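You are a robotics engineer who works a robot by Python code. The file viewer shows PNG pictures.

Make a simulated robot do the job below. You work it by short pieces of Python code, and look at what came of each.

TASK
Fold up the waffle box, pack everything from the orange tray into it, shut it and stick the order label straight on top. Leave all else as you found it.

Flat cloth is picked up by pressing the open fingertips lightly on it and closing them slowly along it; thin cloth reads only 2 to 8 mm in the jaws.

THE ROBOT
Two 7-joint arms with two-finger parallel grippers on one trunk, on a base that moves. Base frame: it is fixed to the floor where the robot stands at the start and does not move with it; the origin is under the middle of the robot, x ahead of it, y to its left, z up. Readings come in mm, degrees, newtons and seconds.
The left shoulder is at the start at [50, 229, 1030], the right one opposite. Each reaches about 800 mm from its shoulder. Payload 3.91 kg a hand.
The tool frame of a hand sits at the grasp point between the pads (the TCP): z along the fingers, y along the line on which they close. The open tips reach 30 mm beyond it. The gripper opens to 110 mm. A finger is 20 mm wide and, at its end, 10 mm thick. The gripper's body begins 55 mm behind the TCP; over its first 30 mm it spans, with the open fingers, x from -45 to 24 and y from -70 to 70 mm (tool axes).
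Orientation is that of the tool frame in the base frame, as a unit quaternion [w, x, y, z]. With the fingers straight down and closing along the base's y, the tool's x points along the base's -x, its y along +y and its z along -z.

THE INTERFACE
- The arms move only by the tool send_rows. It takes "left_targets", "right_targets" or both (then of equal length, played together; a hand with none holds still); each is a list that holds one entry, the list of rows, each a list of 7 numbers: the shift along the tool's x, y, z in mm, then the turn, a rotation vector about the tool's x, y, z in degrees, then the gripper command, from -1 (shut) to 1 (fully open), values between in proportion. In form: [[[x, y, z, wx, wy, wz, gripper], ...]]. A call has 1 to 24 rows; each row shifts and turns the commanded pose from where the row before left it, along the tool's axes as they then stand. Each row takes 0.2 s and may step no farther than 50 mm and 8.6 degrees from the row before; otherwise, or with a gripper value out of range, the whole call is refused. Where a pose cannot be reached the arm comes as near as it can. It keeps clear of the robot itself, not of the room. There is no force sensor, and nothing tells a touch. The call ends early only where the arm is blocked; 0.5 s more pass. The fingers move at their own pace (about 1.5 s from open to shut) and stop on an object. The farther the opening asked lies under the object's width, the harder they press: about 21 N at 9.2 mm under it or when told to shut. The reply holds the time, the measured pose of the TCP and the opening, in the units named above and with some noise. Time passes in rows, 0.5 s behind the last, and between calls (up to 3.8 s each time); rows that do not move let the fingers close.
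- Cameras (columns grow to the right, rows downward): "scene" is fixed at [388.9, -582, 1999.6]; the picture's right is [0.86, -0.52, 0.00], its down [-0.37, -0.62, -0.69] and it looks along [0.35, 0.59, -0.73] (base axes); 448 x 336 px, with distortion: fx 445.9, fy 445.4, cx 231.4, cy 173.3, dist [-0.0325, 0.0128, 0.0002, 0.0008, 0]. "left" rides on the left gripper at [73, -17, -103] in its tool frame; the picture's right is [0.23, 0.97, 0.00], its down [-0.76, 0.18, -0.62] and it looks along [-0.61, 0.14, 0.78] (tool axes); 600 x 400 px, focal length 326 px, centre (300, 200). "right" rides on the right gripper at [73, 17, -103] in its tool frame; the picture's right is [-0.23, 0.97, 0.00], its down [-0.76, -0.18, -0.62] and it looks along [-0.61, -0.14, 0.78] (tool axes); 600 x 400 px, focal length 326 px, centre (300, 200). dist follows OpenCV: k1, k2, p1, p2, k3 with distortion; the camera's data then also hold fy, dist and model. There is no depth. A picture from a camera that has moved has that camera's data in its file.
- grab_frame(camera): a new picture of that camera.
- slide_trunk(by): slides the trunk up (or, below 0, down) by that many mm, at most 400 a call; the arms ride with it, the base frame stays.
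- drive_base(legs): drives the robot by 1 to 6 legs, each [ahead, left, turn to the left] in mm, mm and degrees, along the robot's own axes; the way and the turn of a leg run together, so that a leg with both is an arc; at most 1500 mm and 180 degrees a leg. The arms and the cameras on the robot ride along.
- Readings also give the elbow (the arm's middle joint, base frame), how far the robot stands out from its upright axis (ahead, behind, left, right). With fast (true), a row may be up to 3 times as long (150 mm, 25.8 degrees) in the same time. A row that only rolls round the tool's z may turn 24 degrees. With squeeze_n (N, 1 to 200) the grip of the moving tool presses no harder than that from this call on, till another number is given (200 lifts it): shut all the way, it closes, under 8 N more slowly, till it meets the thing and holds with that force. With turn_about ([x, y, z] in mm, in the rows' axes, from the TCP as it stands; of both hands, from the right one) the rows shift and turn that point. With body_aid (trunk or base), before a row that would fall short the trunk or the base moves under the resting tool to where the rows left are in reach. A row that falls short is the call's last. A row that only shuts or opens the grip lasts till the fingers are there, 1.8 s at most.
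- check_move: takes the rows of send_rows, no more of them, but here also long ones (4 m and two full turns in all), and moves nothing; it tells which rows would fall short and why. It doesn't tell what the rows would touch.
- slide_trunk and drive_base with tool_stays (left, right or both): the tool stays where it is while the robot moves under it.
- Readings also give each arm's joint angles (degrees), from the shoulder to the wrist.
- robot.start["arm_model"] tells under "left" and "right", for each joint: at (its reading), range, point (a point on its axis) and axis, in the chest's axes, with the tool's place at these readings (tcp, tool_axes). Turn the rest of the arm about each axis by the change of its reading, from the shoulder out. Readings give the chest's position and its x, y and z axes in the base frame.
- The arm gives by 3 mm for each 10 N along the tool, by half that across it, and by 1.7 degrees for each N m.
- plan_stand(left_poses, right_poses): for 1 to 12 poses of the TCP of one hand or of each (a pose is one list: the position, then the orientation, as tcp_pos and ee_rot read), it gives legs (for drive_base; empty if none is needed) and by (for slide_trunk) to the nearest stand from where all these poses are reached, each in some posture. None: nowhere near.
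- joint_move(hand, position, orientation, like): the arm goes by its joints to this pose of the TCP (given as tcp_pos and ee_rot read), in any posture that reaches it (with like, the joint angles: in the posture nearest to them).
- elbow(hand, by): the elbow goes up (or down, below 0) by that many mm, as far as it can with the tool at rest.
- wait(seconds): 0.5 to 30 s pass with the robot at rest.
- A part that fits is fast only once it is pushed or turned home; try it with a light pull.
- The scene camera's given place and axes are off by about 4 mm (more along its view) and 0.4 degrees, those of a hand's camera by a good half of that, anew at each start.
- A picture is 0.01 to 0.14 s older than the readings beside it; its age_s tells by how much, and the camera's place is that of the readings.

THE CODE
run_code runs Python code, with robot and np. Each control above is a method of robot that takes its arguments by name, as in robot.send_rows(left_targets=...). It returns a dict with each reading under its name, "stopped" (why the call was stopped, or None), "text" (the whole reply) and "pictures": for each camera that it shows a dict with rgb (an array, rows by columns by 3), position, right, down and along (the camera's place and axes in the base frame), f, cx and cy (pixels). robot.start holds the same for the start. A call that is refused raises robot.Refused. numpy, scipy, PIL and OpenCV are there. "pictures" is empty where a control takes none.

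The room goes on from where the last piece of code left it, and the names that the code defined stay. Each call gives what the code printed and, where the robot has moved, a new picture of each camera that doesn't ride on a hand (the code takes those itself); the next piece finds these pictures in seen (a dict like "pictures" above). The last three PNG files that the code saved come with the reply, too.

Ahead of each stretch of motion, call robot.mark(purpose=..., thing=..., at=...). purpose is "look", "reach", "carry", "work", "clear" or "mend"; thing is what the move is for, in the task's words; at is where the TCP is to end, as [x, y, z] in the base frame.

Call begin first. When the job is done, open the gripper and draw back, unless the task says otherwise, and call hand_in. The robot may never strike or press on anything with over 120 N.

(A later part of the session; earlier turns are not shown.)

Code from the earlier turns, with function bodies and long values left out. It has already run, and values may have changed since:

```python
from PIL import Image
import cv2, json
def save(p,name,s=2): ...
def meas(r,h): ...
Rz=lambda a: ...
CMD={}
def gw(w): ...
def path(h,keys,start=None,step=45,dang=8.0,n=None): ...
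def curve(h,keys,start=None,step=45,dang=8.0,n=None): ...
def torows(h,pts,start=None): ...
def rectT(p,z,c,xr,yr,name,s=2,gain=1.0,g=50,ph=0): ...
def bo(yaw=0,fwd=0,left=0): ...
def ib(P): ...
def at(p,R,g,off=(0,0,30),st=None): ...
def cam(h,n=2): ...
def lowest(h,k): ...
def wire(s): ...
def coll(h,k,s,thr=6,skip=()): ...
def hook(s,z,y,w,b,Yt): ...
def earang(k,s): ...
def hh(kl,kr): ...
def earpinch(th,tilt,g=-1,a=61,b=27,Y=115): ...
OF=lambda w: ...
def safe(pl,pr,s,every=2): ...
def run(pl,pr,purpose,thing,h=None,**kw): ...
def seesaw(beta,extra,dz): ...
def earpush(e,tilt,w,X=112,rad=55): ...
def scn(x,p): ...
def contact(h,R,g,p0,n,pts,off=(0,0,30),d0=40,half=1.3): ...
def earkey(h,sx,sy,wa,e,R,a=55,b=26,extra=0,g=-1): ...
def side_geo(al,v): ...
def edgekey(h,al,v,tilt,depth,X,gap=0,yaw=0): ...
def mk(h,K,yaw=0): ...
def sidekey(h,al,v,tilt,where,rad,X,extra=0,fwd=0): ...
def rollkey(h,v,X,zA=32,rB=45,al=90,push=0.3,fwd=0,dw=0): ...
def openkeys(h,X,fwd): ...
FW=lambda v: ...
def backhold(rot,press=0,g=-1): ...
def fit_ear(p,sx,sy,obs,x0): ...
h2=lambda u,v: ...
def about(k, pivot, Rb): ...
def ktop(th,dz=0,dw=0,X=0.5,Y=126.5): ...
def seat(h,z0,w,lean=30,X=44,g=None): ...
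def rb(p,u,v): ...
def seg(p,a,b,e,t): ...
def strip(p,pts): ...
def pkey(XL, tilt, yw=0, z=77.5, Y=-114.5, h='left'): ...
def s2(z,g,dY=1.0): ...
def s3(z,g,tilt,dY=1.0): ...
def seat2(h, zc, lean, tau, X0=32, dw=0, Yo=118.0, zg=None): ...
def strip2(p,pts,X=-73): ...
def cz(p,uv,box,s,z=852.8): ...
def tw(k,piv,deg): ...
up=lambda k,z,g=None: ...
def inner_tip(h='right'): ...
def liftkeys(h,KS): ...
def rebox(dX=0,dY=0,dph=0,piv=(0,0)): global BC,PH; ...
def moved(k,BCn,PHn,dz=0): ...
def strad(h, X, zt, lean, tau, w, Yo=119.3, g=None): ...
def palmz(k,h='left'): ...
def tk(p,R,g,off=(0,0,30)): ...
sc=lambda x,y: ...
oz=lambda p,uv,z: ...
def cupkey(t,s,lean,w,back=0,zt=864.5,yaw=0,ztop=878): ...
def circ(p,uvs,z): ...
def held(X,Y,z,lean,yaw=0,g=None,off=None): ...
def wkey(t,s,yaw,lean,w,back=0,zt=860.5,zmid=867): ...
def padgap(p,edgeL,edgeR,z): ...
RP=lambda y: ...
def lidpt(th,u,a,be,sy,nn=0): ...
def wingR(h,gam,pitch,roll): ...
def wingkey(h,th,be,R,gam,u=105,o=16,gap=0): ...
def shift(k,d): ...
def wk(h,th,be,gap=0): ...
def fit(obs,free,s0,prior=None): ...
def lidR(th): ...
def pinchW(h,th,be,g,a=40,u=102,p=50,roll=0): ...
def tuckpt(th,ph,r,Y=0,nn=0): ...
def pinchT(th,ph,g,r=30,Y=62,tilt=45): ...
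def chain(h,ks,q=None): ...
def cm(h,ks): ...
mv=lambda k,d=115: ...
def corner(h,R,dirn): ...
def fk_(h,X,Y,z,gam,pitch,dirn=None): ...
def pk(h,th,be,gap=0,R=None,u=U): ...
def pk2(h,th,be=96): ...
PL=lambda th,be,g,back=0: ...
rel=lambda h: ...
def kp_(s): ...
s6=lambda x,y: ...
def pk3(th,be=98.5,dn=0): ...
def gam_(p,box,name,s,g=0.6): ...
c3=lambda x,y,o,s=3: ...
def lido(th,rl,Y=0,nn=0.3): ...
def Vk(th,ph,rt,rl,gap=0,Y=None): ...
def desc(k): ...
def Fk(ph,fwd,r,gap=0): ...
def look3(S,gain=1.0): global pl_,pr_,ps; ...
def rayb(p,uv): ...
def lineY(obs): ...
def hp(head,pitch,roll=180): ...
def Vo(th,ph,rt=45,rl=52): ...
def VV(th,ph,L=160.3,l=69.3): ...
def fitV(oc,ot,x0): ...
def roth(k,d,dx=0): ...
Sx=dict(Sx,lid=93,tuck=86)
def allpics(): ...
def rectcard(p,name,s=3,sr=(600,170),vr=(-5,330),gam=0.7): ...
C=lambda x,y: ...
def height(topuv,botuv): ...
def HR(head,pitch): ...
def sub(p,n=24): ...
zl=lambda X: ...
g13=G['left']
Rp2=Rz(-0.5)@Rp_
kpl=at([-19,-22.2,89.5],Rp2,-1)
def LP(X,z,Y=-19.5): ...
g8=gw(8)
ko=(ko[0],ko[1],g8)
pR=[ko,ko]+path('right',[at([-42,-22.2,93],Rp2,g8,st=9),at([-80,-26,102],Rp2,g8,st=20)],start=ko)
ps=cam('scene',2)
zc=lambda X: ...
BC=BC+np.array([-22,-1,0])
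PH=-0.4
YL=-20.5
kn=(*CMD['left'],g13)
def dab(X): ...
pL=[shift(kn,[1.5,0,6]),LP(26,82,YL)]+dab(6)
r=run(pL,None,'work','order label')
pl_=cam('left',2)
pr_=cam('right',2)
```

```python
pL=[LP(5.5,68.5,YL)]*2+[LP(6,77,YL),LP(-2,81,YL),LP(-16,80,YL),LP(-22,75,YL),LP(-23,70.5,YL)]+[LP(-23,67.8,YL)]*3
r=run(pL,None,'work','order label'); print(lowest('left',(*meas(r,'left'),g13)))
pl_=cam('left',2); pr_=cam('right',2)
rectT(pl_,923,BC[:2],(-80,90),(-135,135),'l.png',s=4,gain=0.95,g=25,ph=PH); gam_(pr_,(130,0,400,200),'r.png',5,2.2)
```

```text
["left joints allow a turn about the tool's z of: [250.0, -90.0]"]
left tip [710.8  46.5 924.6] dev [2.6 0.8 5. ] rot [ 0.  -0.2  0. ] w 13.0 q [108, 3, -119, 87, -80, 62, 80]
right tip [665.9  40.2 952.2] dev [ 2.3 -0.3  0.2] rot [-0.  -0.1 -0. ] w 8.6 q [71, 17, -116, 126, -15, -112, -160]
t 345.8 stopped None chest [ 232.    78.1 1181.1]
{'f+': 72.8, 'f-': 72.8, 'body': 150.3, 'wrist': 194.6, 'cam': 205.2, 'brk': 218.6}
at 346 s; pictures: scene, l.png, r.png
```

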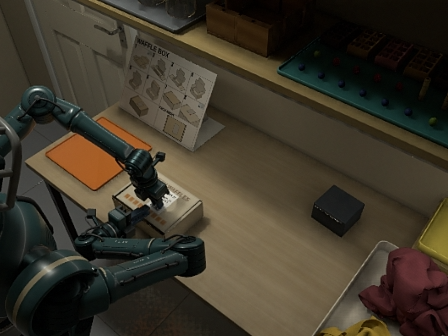

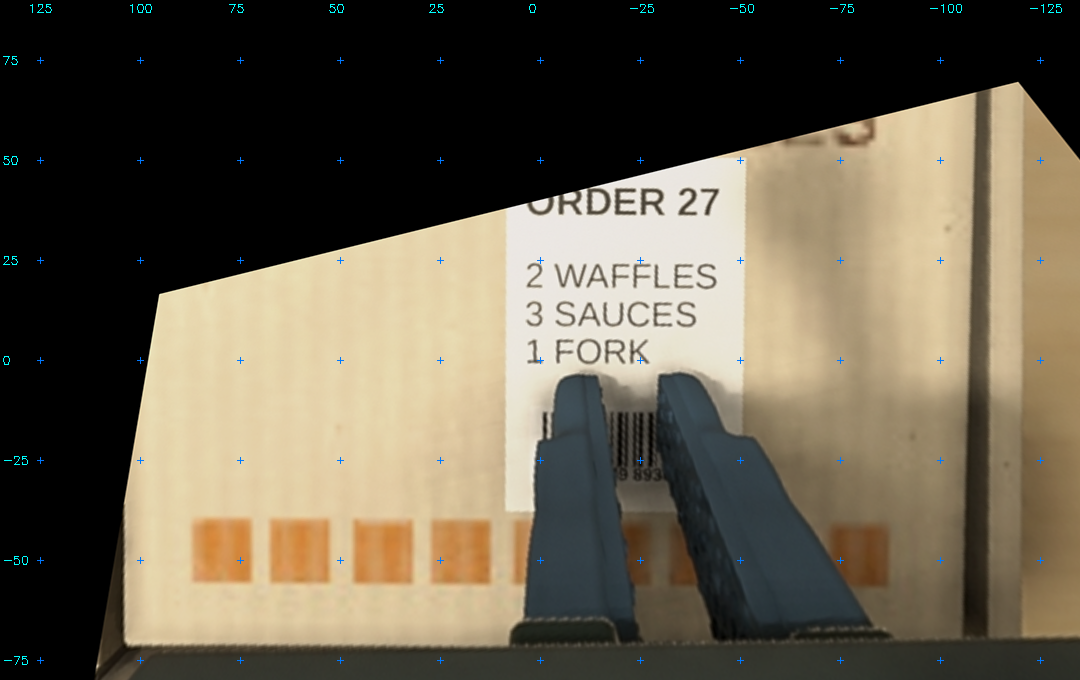

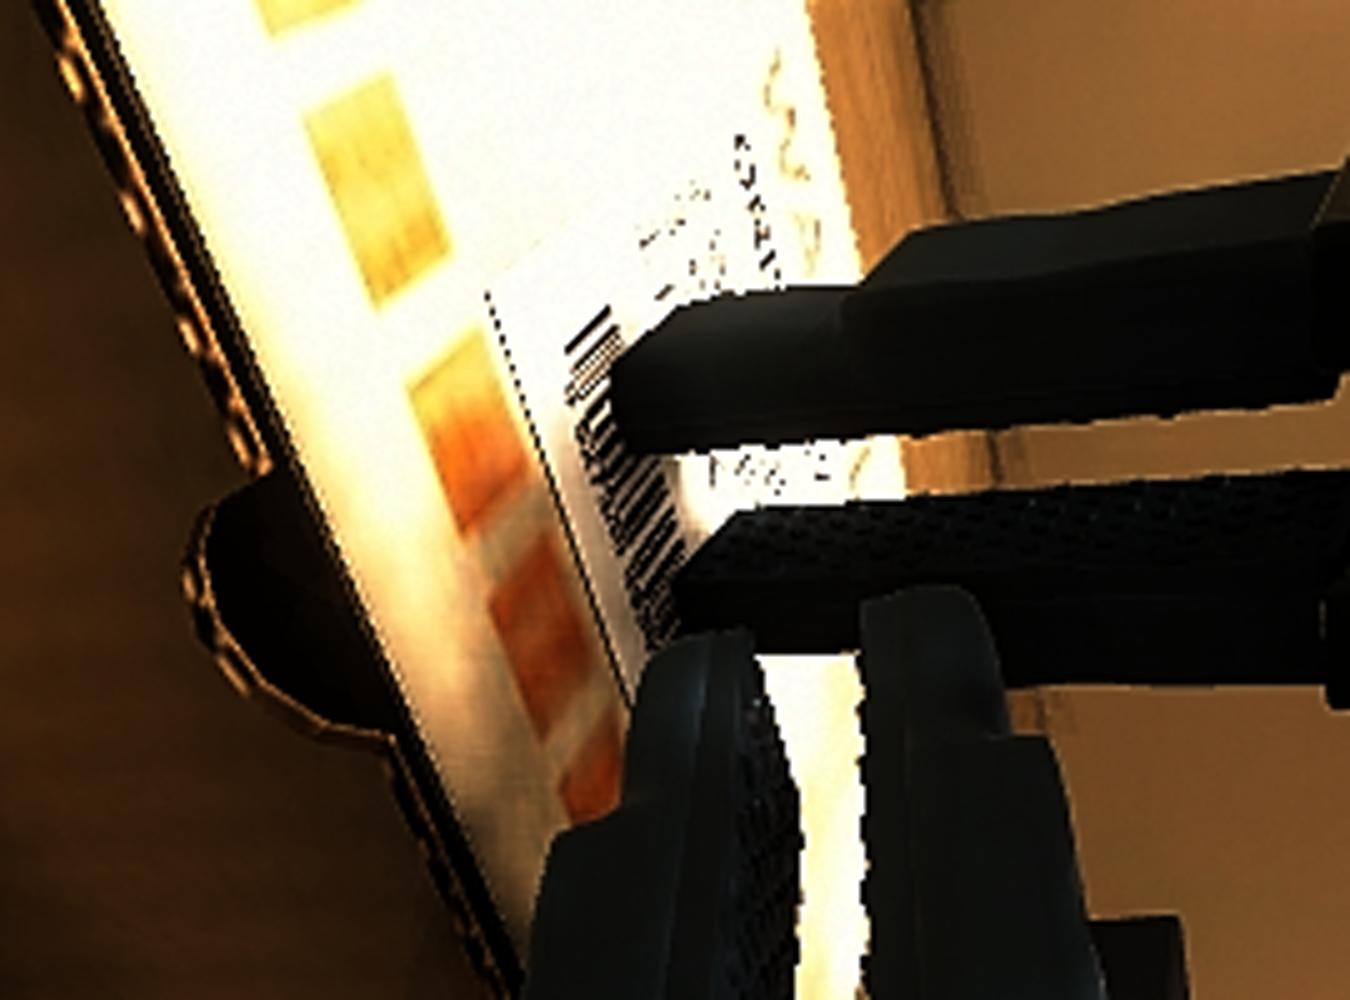

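```python
kL=[LP(-21,90,YL),LP(-8,150,30),at([5,175,225],bo(175,12),1)]
kL[1]=(kL[1][0],kL[1][1],1)
kR=[at([-60,-55,135],Rz(PH)@HR(6,14),g8),at([-45,-140,175],Rz(PH)@HR(15,18),1),at([-15,-245,205],Rz(PH)@HR(22,22),1)]
pL=curve('left',kL,step=35); pR=curve('right',kR,step=35); n=max(len(pL),len(pR))
pL=[LP(-23,76,YL)]+curve('left',kL,start=LP(-23,76,YL),step=35,n=n); pR=curve('right',kR,step=35,n=n+1)
print(len(pL),len(pR),[round(k[2],1) for k in pL],[round(k[2],1) for k in pR])
print(robot.check_move(left_targets=[torows('left',pL)],right_targets=[torows('right',pR)])['text'])
safe(pL,pR,Sx,every=1)
```

```text
9 9 [-0.8, 1, 1, 1, 1, 1, 1, 1, 1] [-0.9, 1, 1, 1, 1, 1, 1, 1, 1]
right hand would fall short: row 4, 5, 6, 7, 8, 9 (row 4: joint 4 at its end (1 is at the shoulder); short by 18.0 mm and 2.0 degrees; another posture of the arm reaches the last pose; with body_aid the robot looks for a place from which the rows are in reach)
rows 9 hand-hand -4.8 low {'left': 76.0, 'right': 75.2} near {('left', 'lid'): (2.6, 'f+', 0), ('right', 'F'): (6.8, 'f-', 1), ('right', 'lid'): (5.1, 'f-', 1), ('right', 'tuck'): (5.1, 'f-', 1)}
at 346 s; pictures: scene
```

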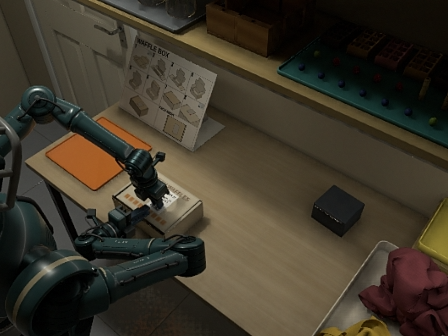

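```python
kR=[at([-48,-65,118],Rz(PH)@HR(2,12),g8),at([-15,-150,135],Rz(PH)@HR(5,12),g8),at([25,-240,160],Rz(PH)@HR(10,14),1),at([45,-300,190],Rz(PH)@HR(14,18),1)]
pR=curve('right',kR,step=36); pR=[(*CMD['right'],g8)]*2+pR
pL=[LP(-23,76,YL)]+curve('left',[LP(-20,95,YL),LP(-5,150,35),at([10,175,225],bo(175,12),1)],start=LP(-23,76,YL),step=35,n=len(pR)-1)
pL=[(k[0],k[1],g13 if i<3 else 1) for i,k in enumerate(pL)]
print(len(pL),len(pR),[round(k[2],1) for k in pL],[round(k[2],1) for k in pR])
print(robot.check_move(left_targets=[torows('left',pL)],right_targets=[torows('right',pR)])['text'])
safe(pL,pR,Sx,every=1); print([hh(a,b) for a,b in zip(pL,pR)])
```

```text
11 11 [-0.8, -0.8, -0.8, 1, 1, 1, 1, 1, 1, 1, 1] [-0.9, -0.9, -0.9, -0.9, -0.9, 1, 1, 1, 1, 1, 1]
every row is in reach
rows 11 hand-hand 25.0 low {'left': 76.0, 'right': 51.2} near {('left', 'lid'): (2.6, 'f+', 0)}
[25.0, 33.3, 40.3, 42.1, 82.0, 110.0, 142.5, 187.2, 237.8, 288.1, 340.7]
at 346 s; pictures: scene
```

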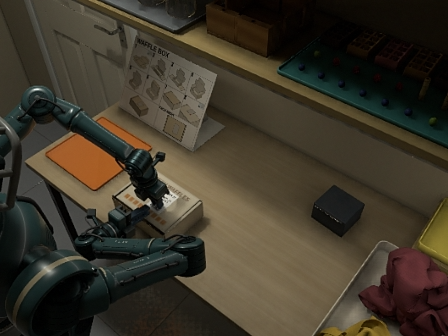

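```python
pR[5]=(pR[5][0],pR[5][1],g8)
r=run(pL,pR,'clear','waffle box with the order label')
ps=cam('scene',6); pl_=cam('left',3)
gam_(ps,(100,150,220,255),'s.png',9,0.7); save(pl_,'l.png'); rectT(pl_,923,BC[:2],(-105,105),(-135,135),'l2.png',s=4,gain=0.95,g=25,ph=PH)
```

```text
["left joints allow a turn about the tool's z of: [220.0, -130.0]", "right joints allow a turn about the tool's z of: [360.0, 0.0]"]
left tip [ 734.2  241.9 1076.7] dev [1.6 1.  1.8] rot [-0.2  0.2  0.3] w 110.2 q [125, 37, -116, 100, -74, 76, 52]
right tip [ 767.2 -235.  1037.8] dev [ 2.8 -0.6 -2.4] rot [ 0.2 -0.4 -0.3] w 109.4 q [125, 81, -144, 125, -4, -27, -174]
t 348.8 stopped None chest [ 232.4   78.8 1181.6]
at 349 s; pictures: scene, s.png, l.png, l2.png
```

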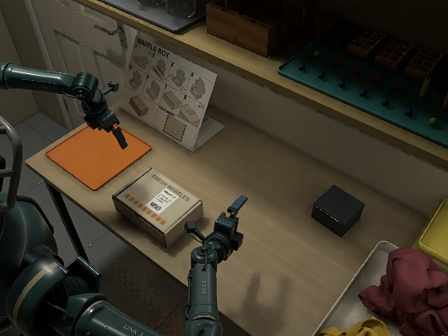

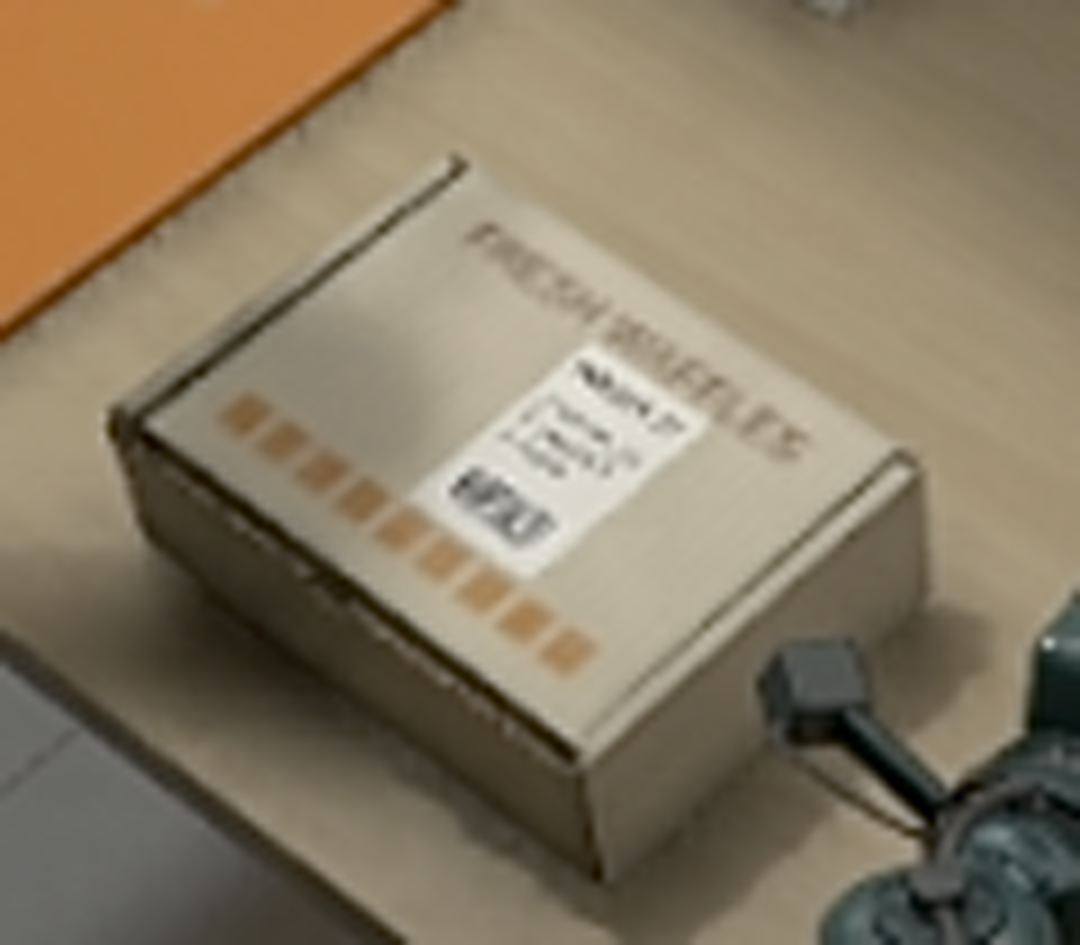

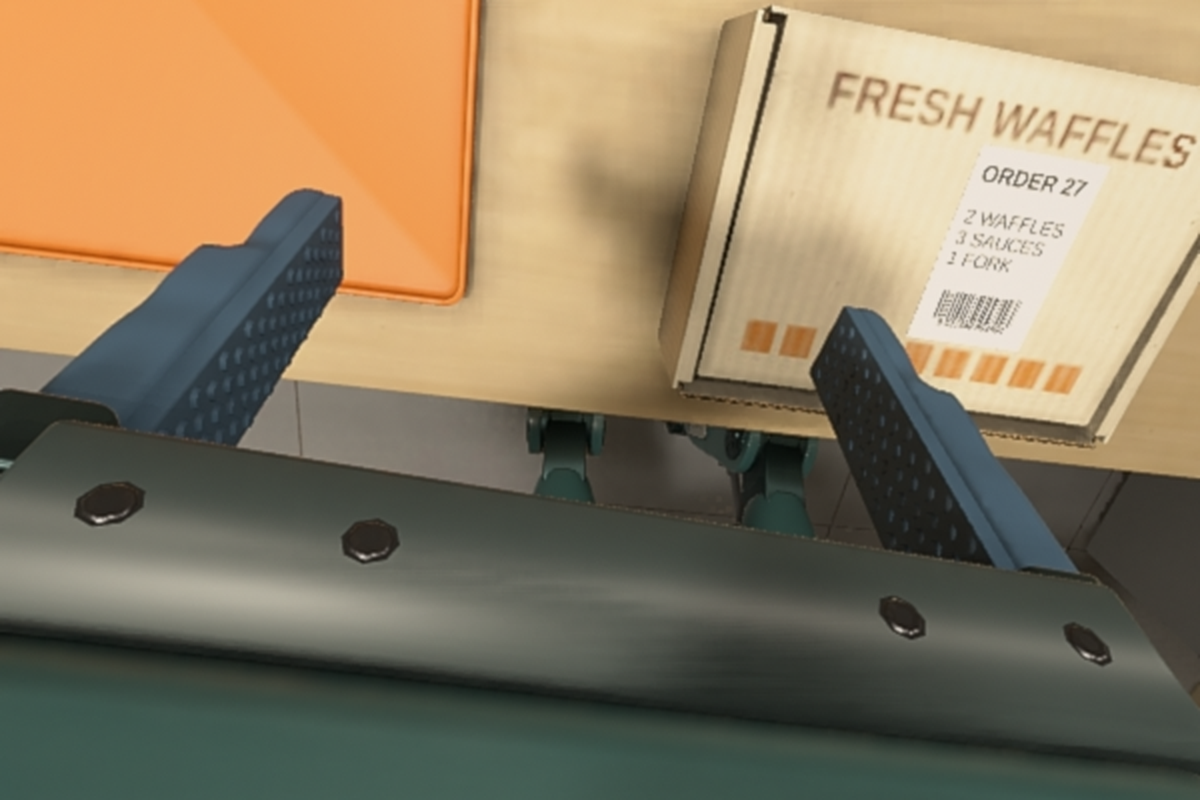

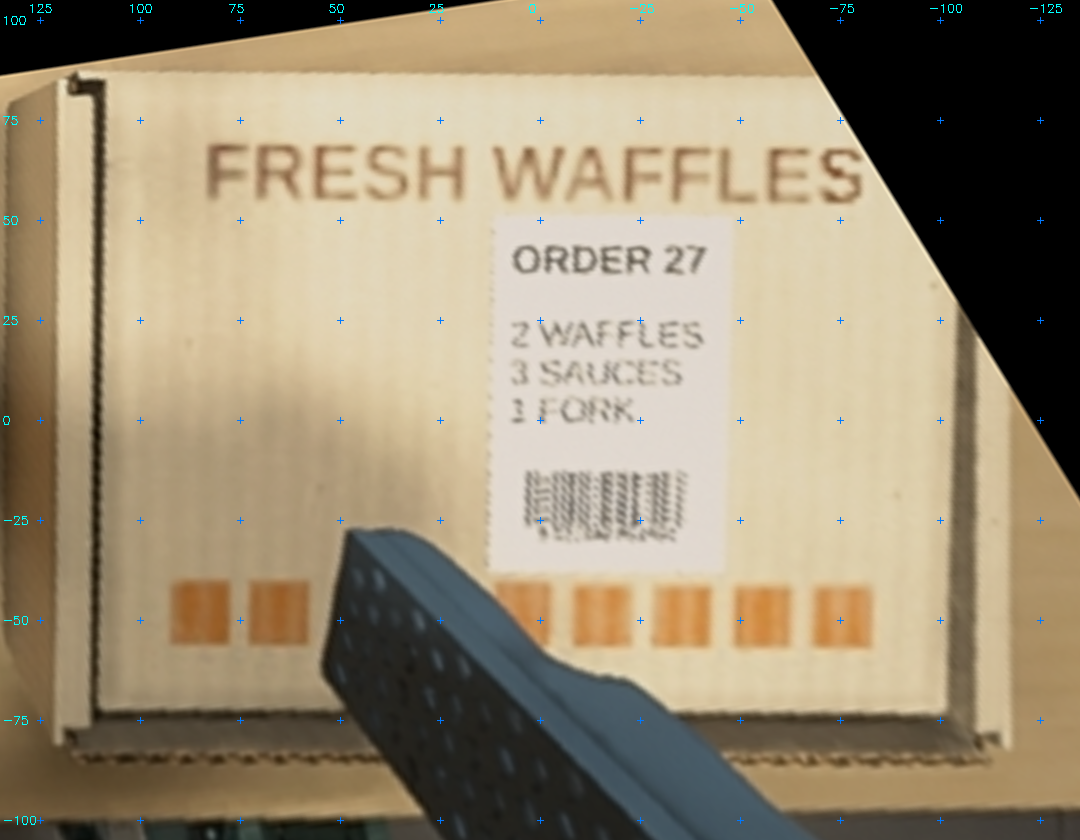

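```python
a=robot.start['pictures']['scene']['rgb']; b=cam('scene',4)['rgb']
f=lambda x:cv2.resize((255*(x/255.)**0.65).astype(np.uint8),None,fx=2,fy=2,interpolation=cv2.INTER_CUBIC)
Image.fromarray(np.hstack([f(a),f(b)])).save('cmp.png')
A=cv2.GaussianBlur(a.astype(float),(3,3),0); Bq=cv2.GaussianBlur(b.astype(float),(3,3),0); Bq*=np.median(A[:60])/np.median(Bq[:60])
Image.fromarray(cv2.resize(np.clip(np.abs(A-Bq).max(2)*5,0,255).astype(np.uint8),None,fx=2,fy=2)).save('d.png')
p2=cam('left',2); print('left view change',np.abs(p2['rgb'].astype(float)-pl_['rgb'])[:230,330:].mean().round(2))
```

```text
left view change 8.58
at 349 s; pictures: cmp.png, d.png
```

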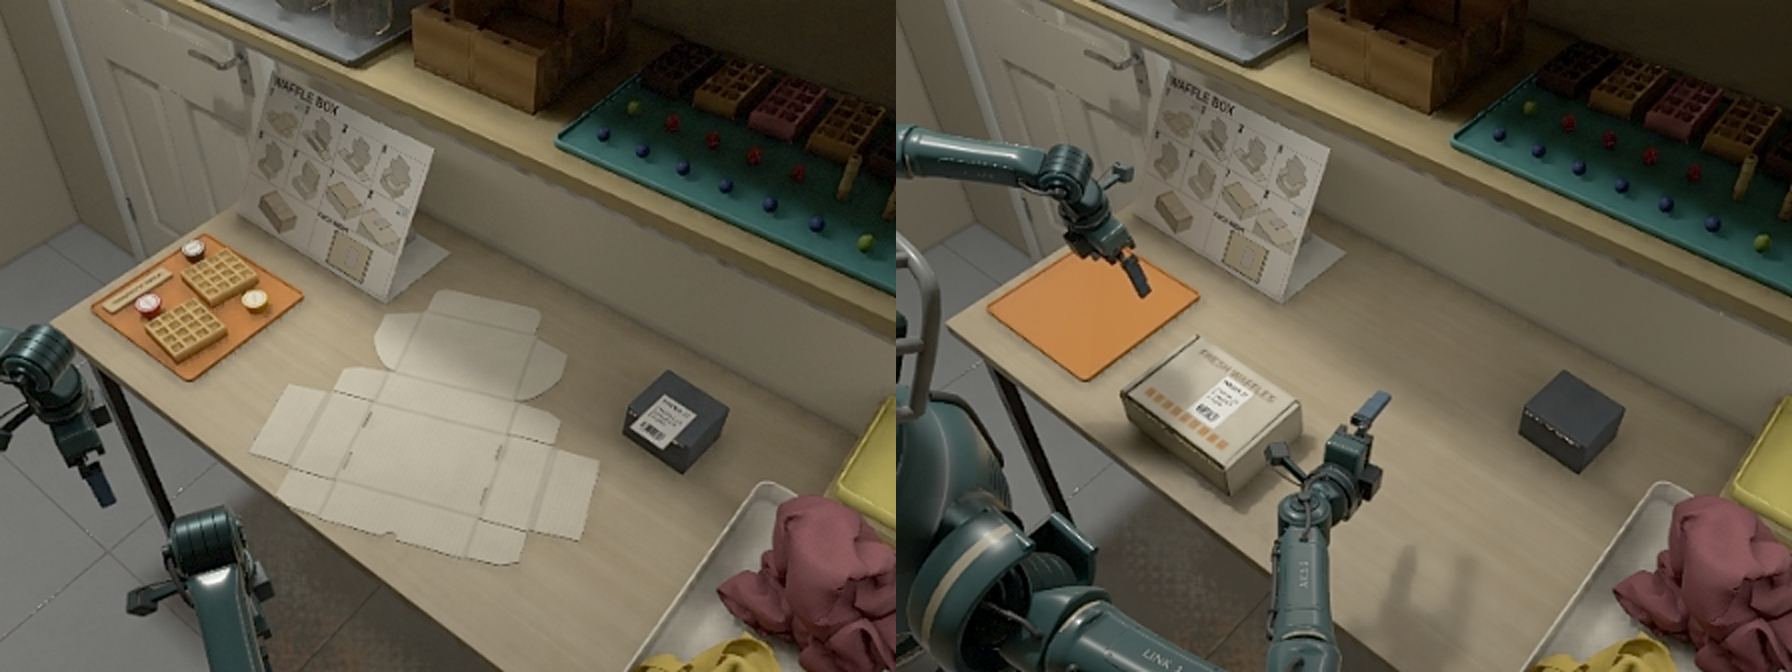

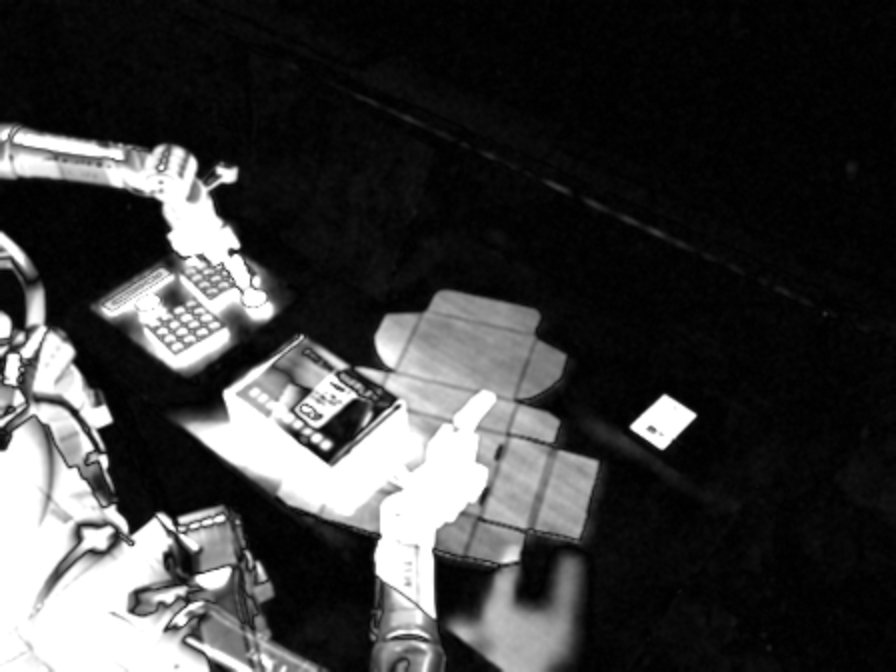

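```python
x=p2['rgb'][:230,330:].astype(float); y=pl_['rgb'][:230,330:].astype(float)
print('means',x.mean().round(1),y.mean().round(1),'after gain',np.abs(x*y.mean()/x.mean()-y).mean().round(2),'shift',cv2.phaseCorrelate(x.mean(2),y.mean(2)))
Image.fromarray(cv2.resize(np.hstack([y,x]).astype(np.uint8),None,fx=3,fy=3,interpolation=cv2.INTER_CUBIC)).save('l.png')
```

```text
means 176.0 167.4 after gain 0.81 shift ((0.001153754323212297, -0.00014799839365764456), 1.0003028616397673)
at 349 s; pictures: l.png
```

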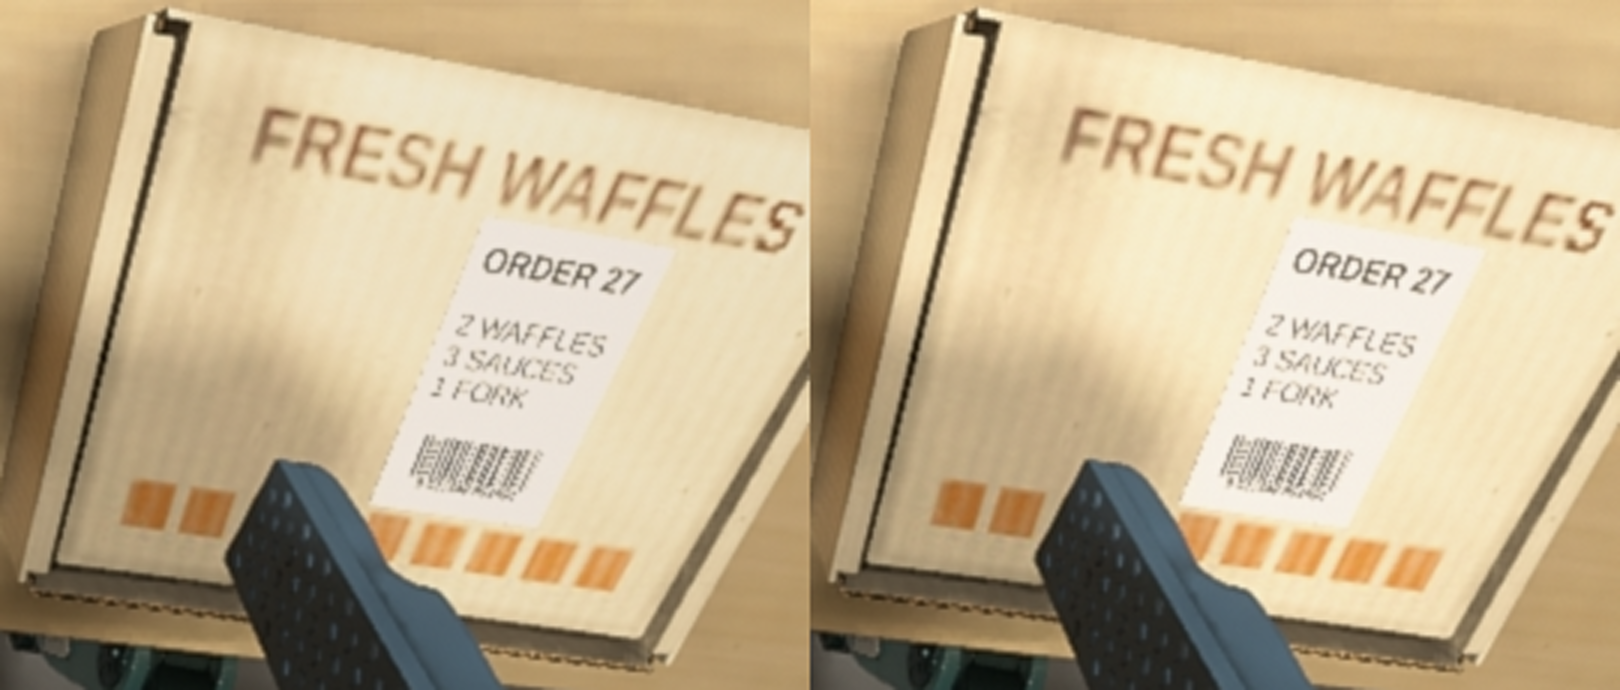

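Request:
hand_in()

```text
Handed in.
```

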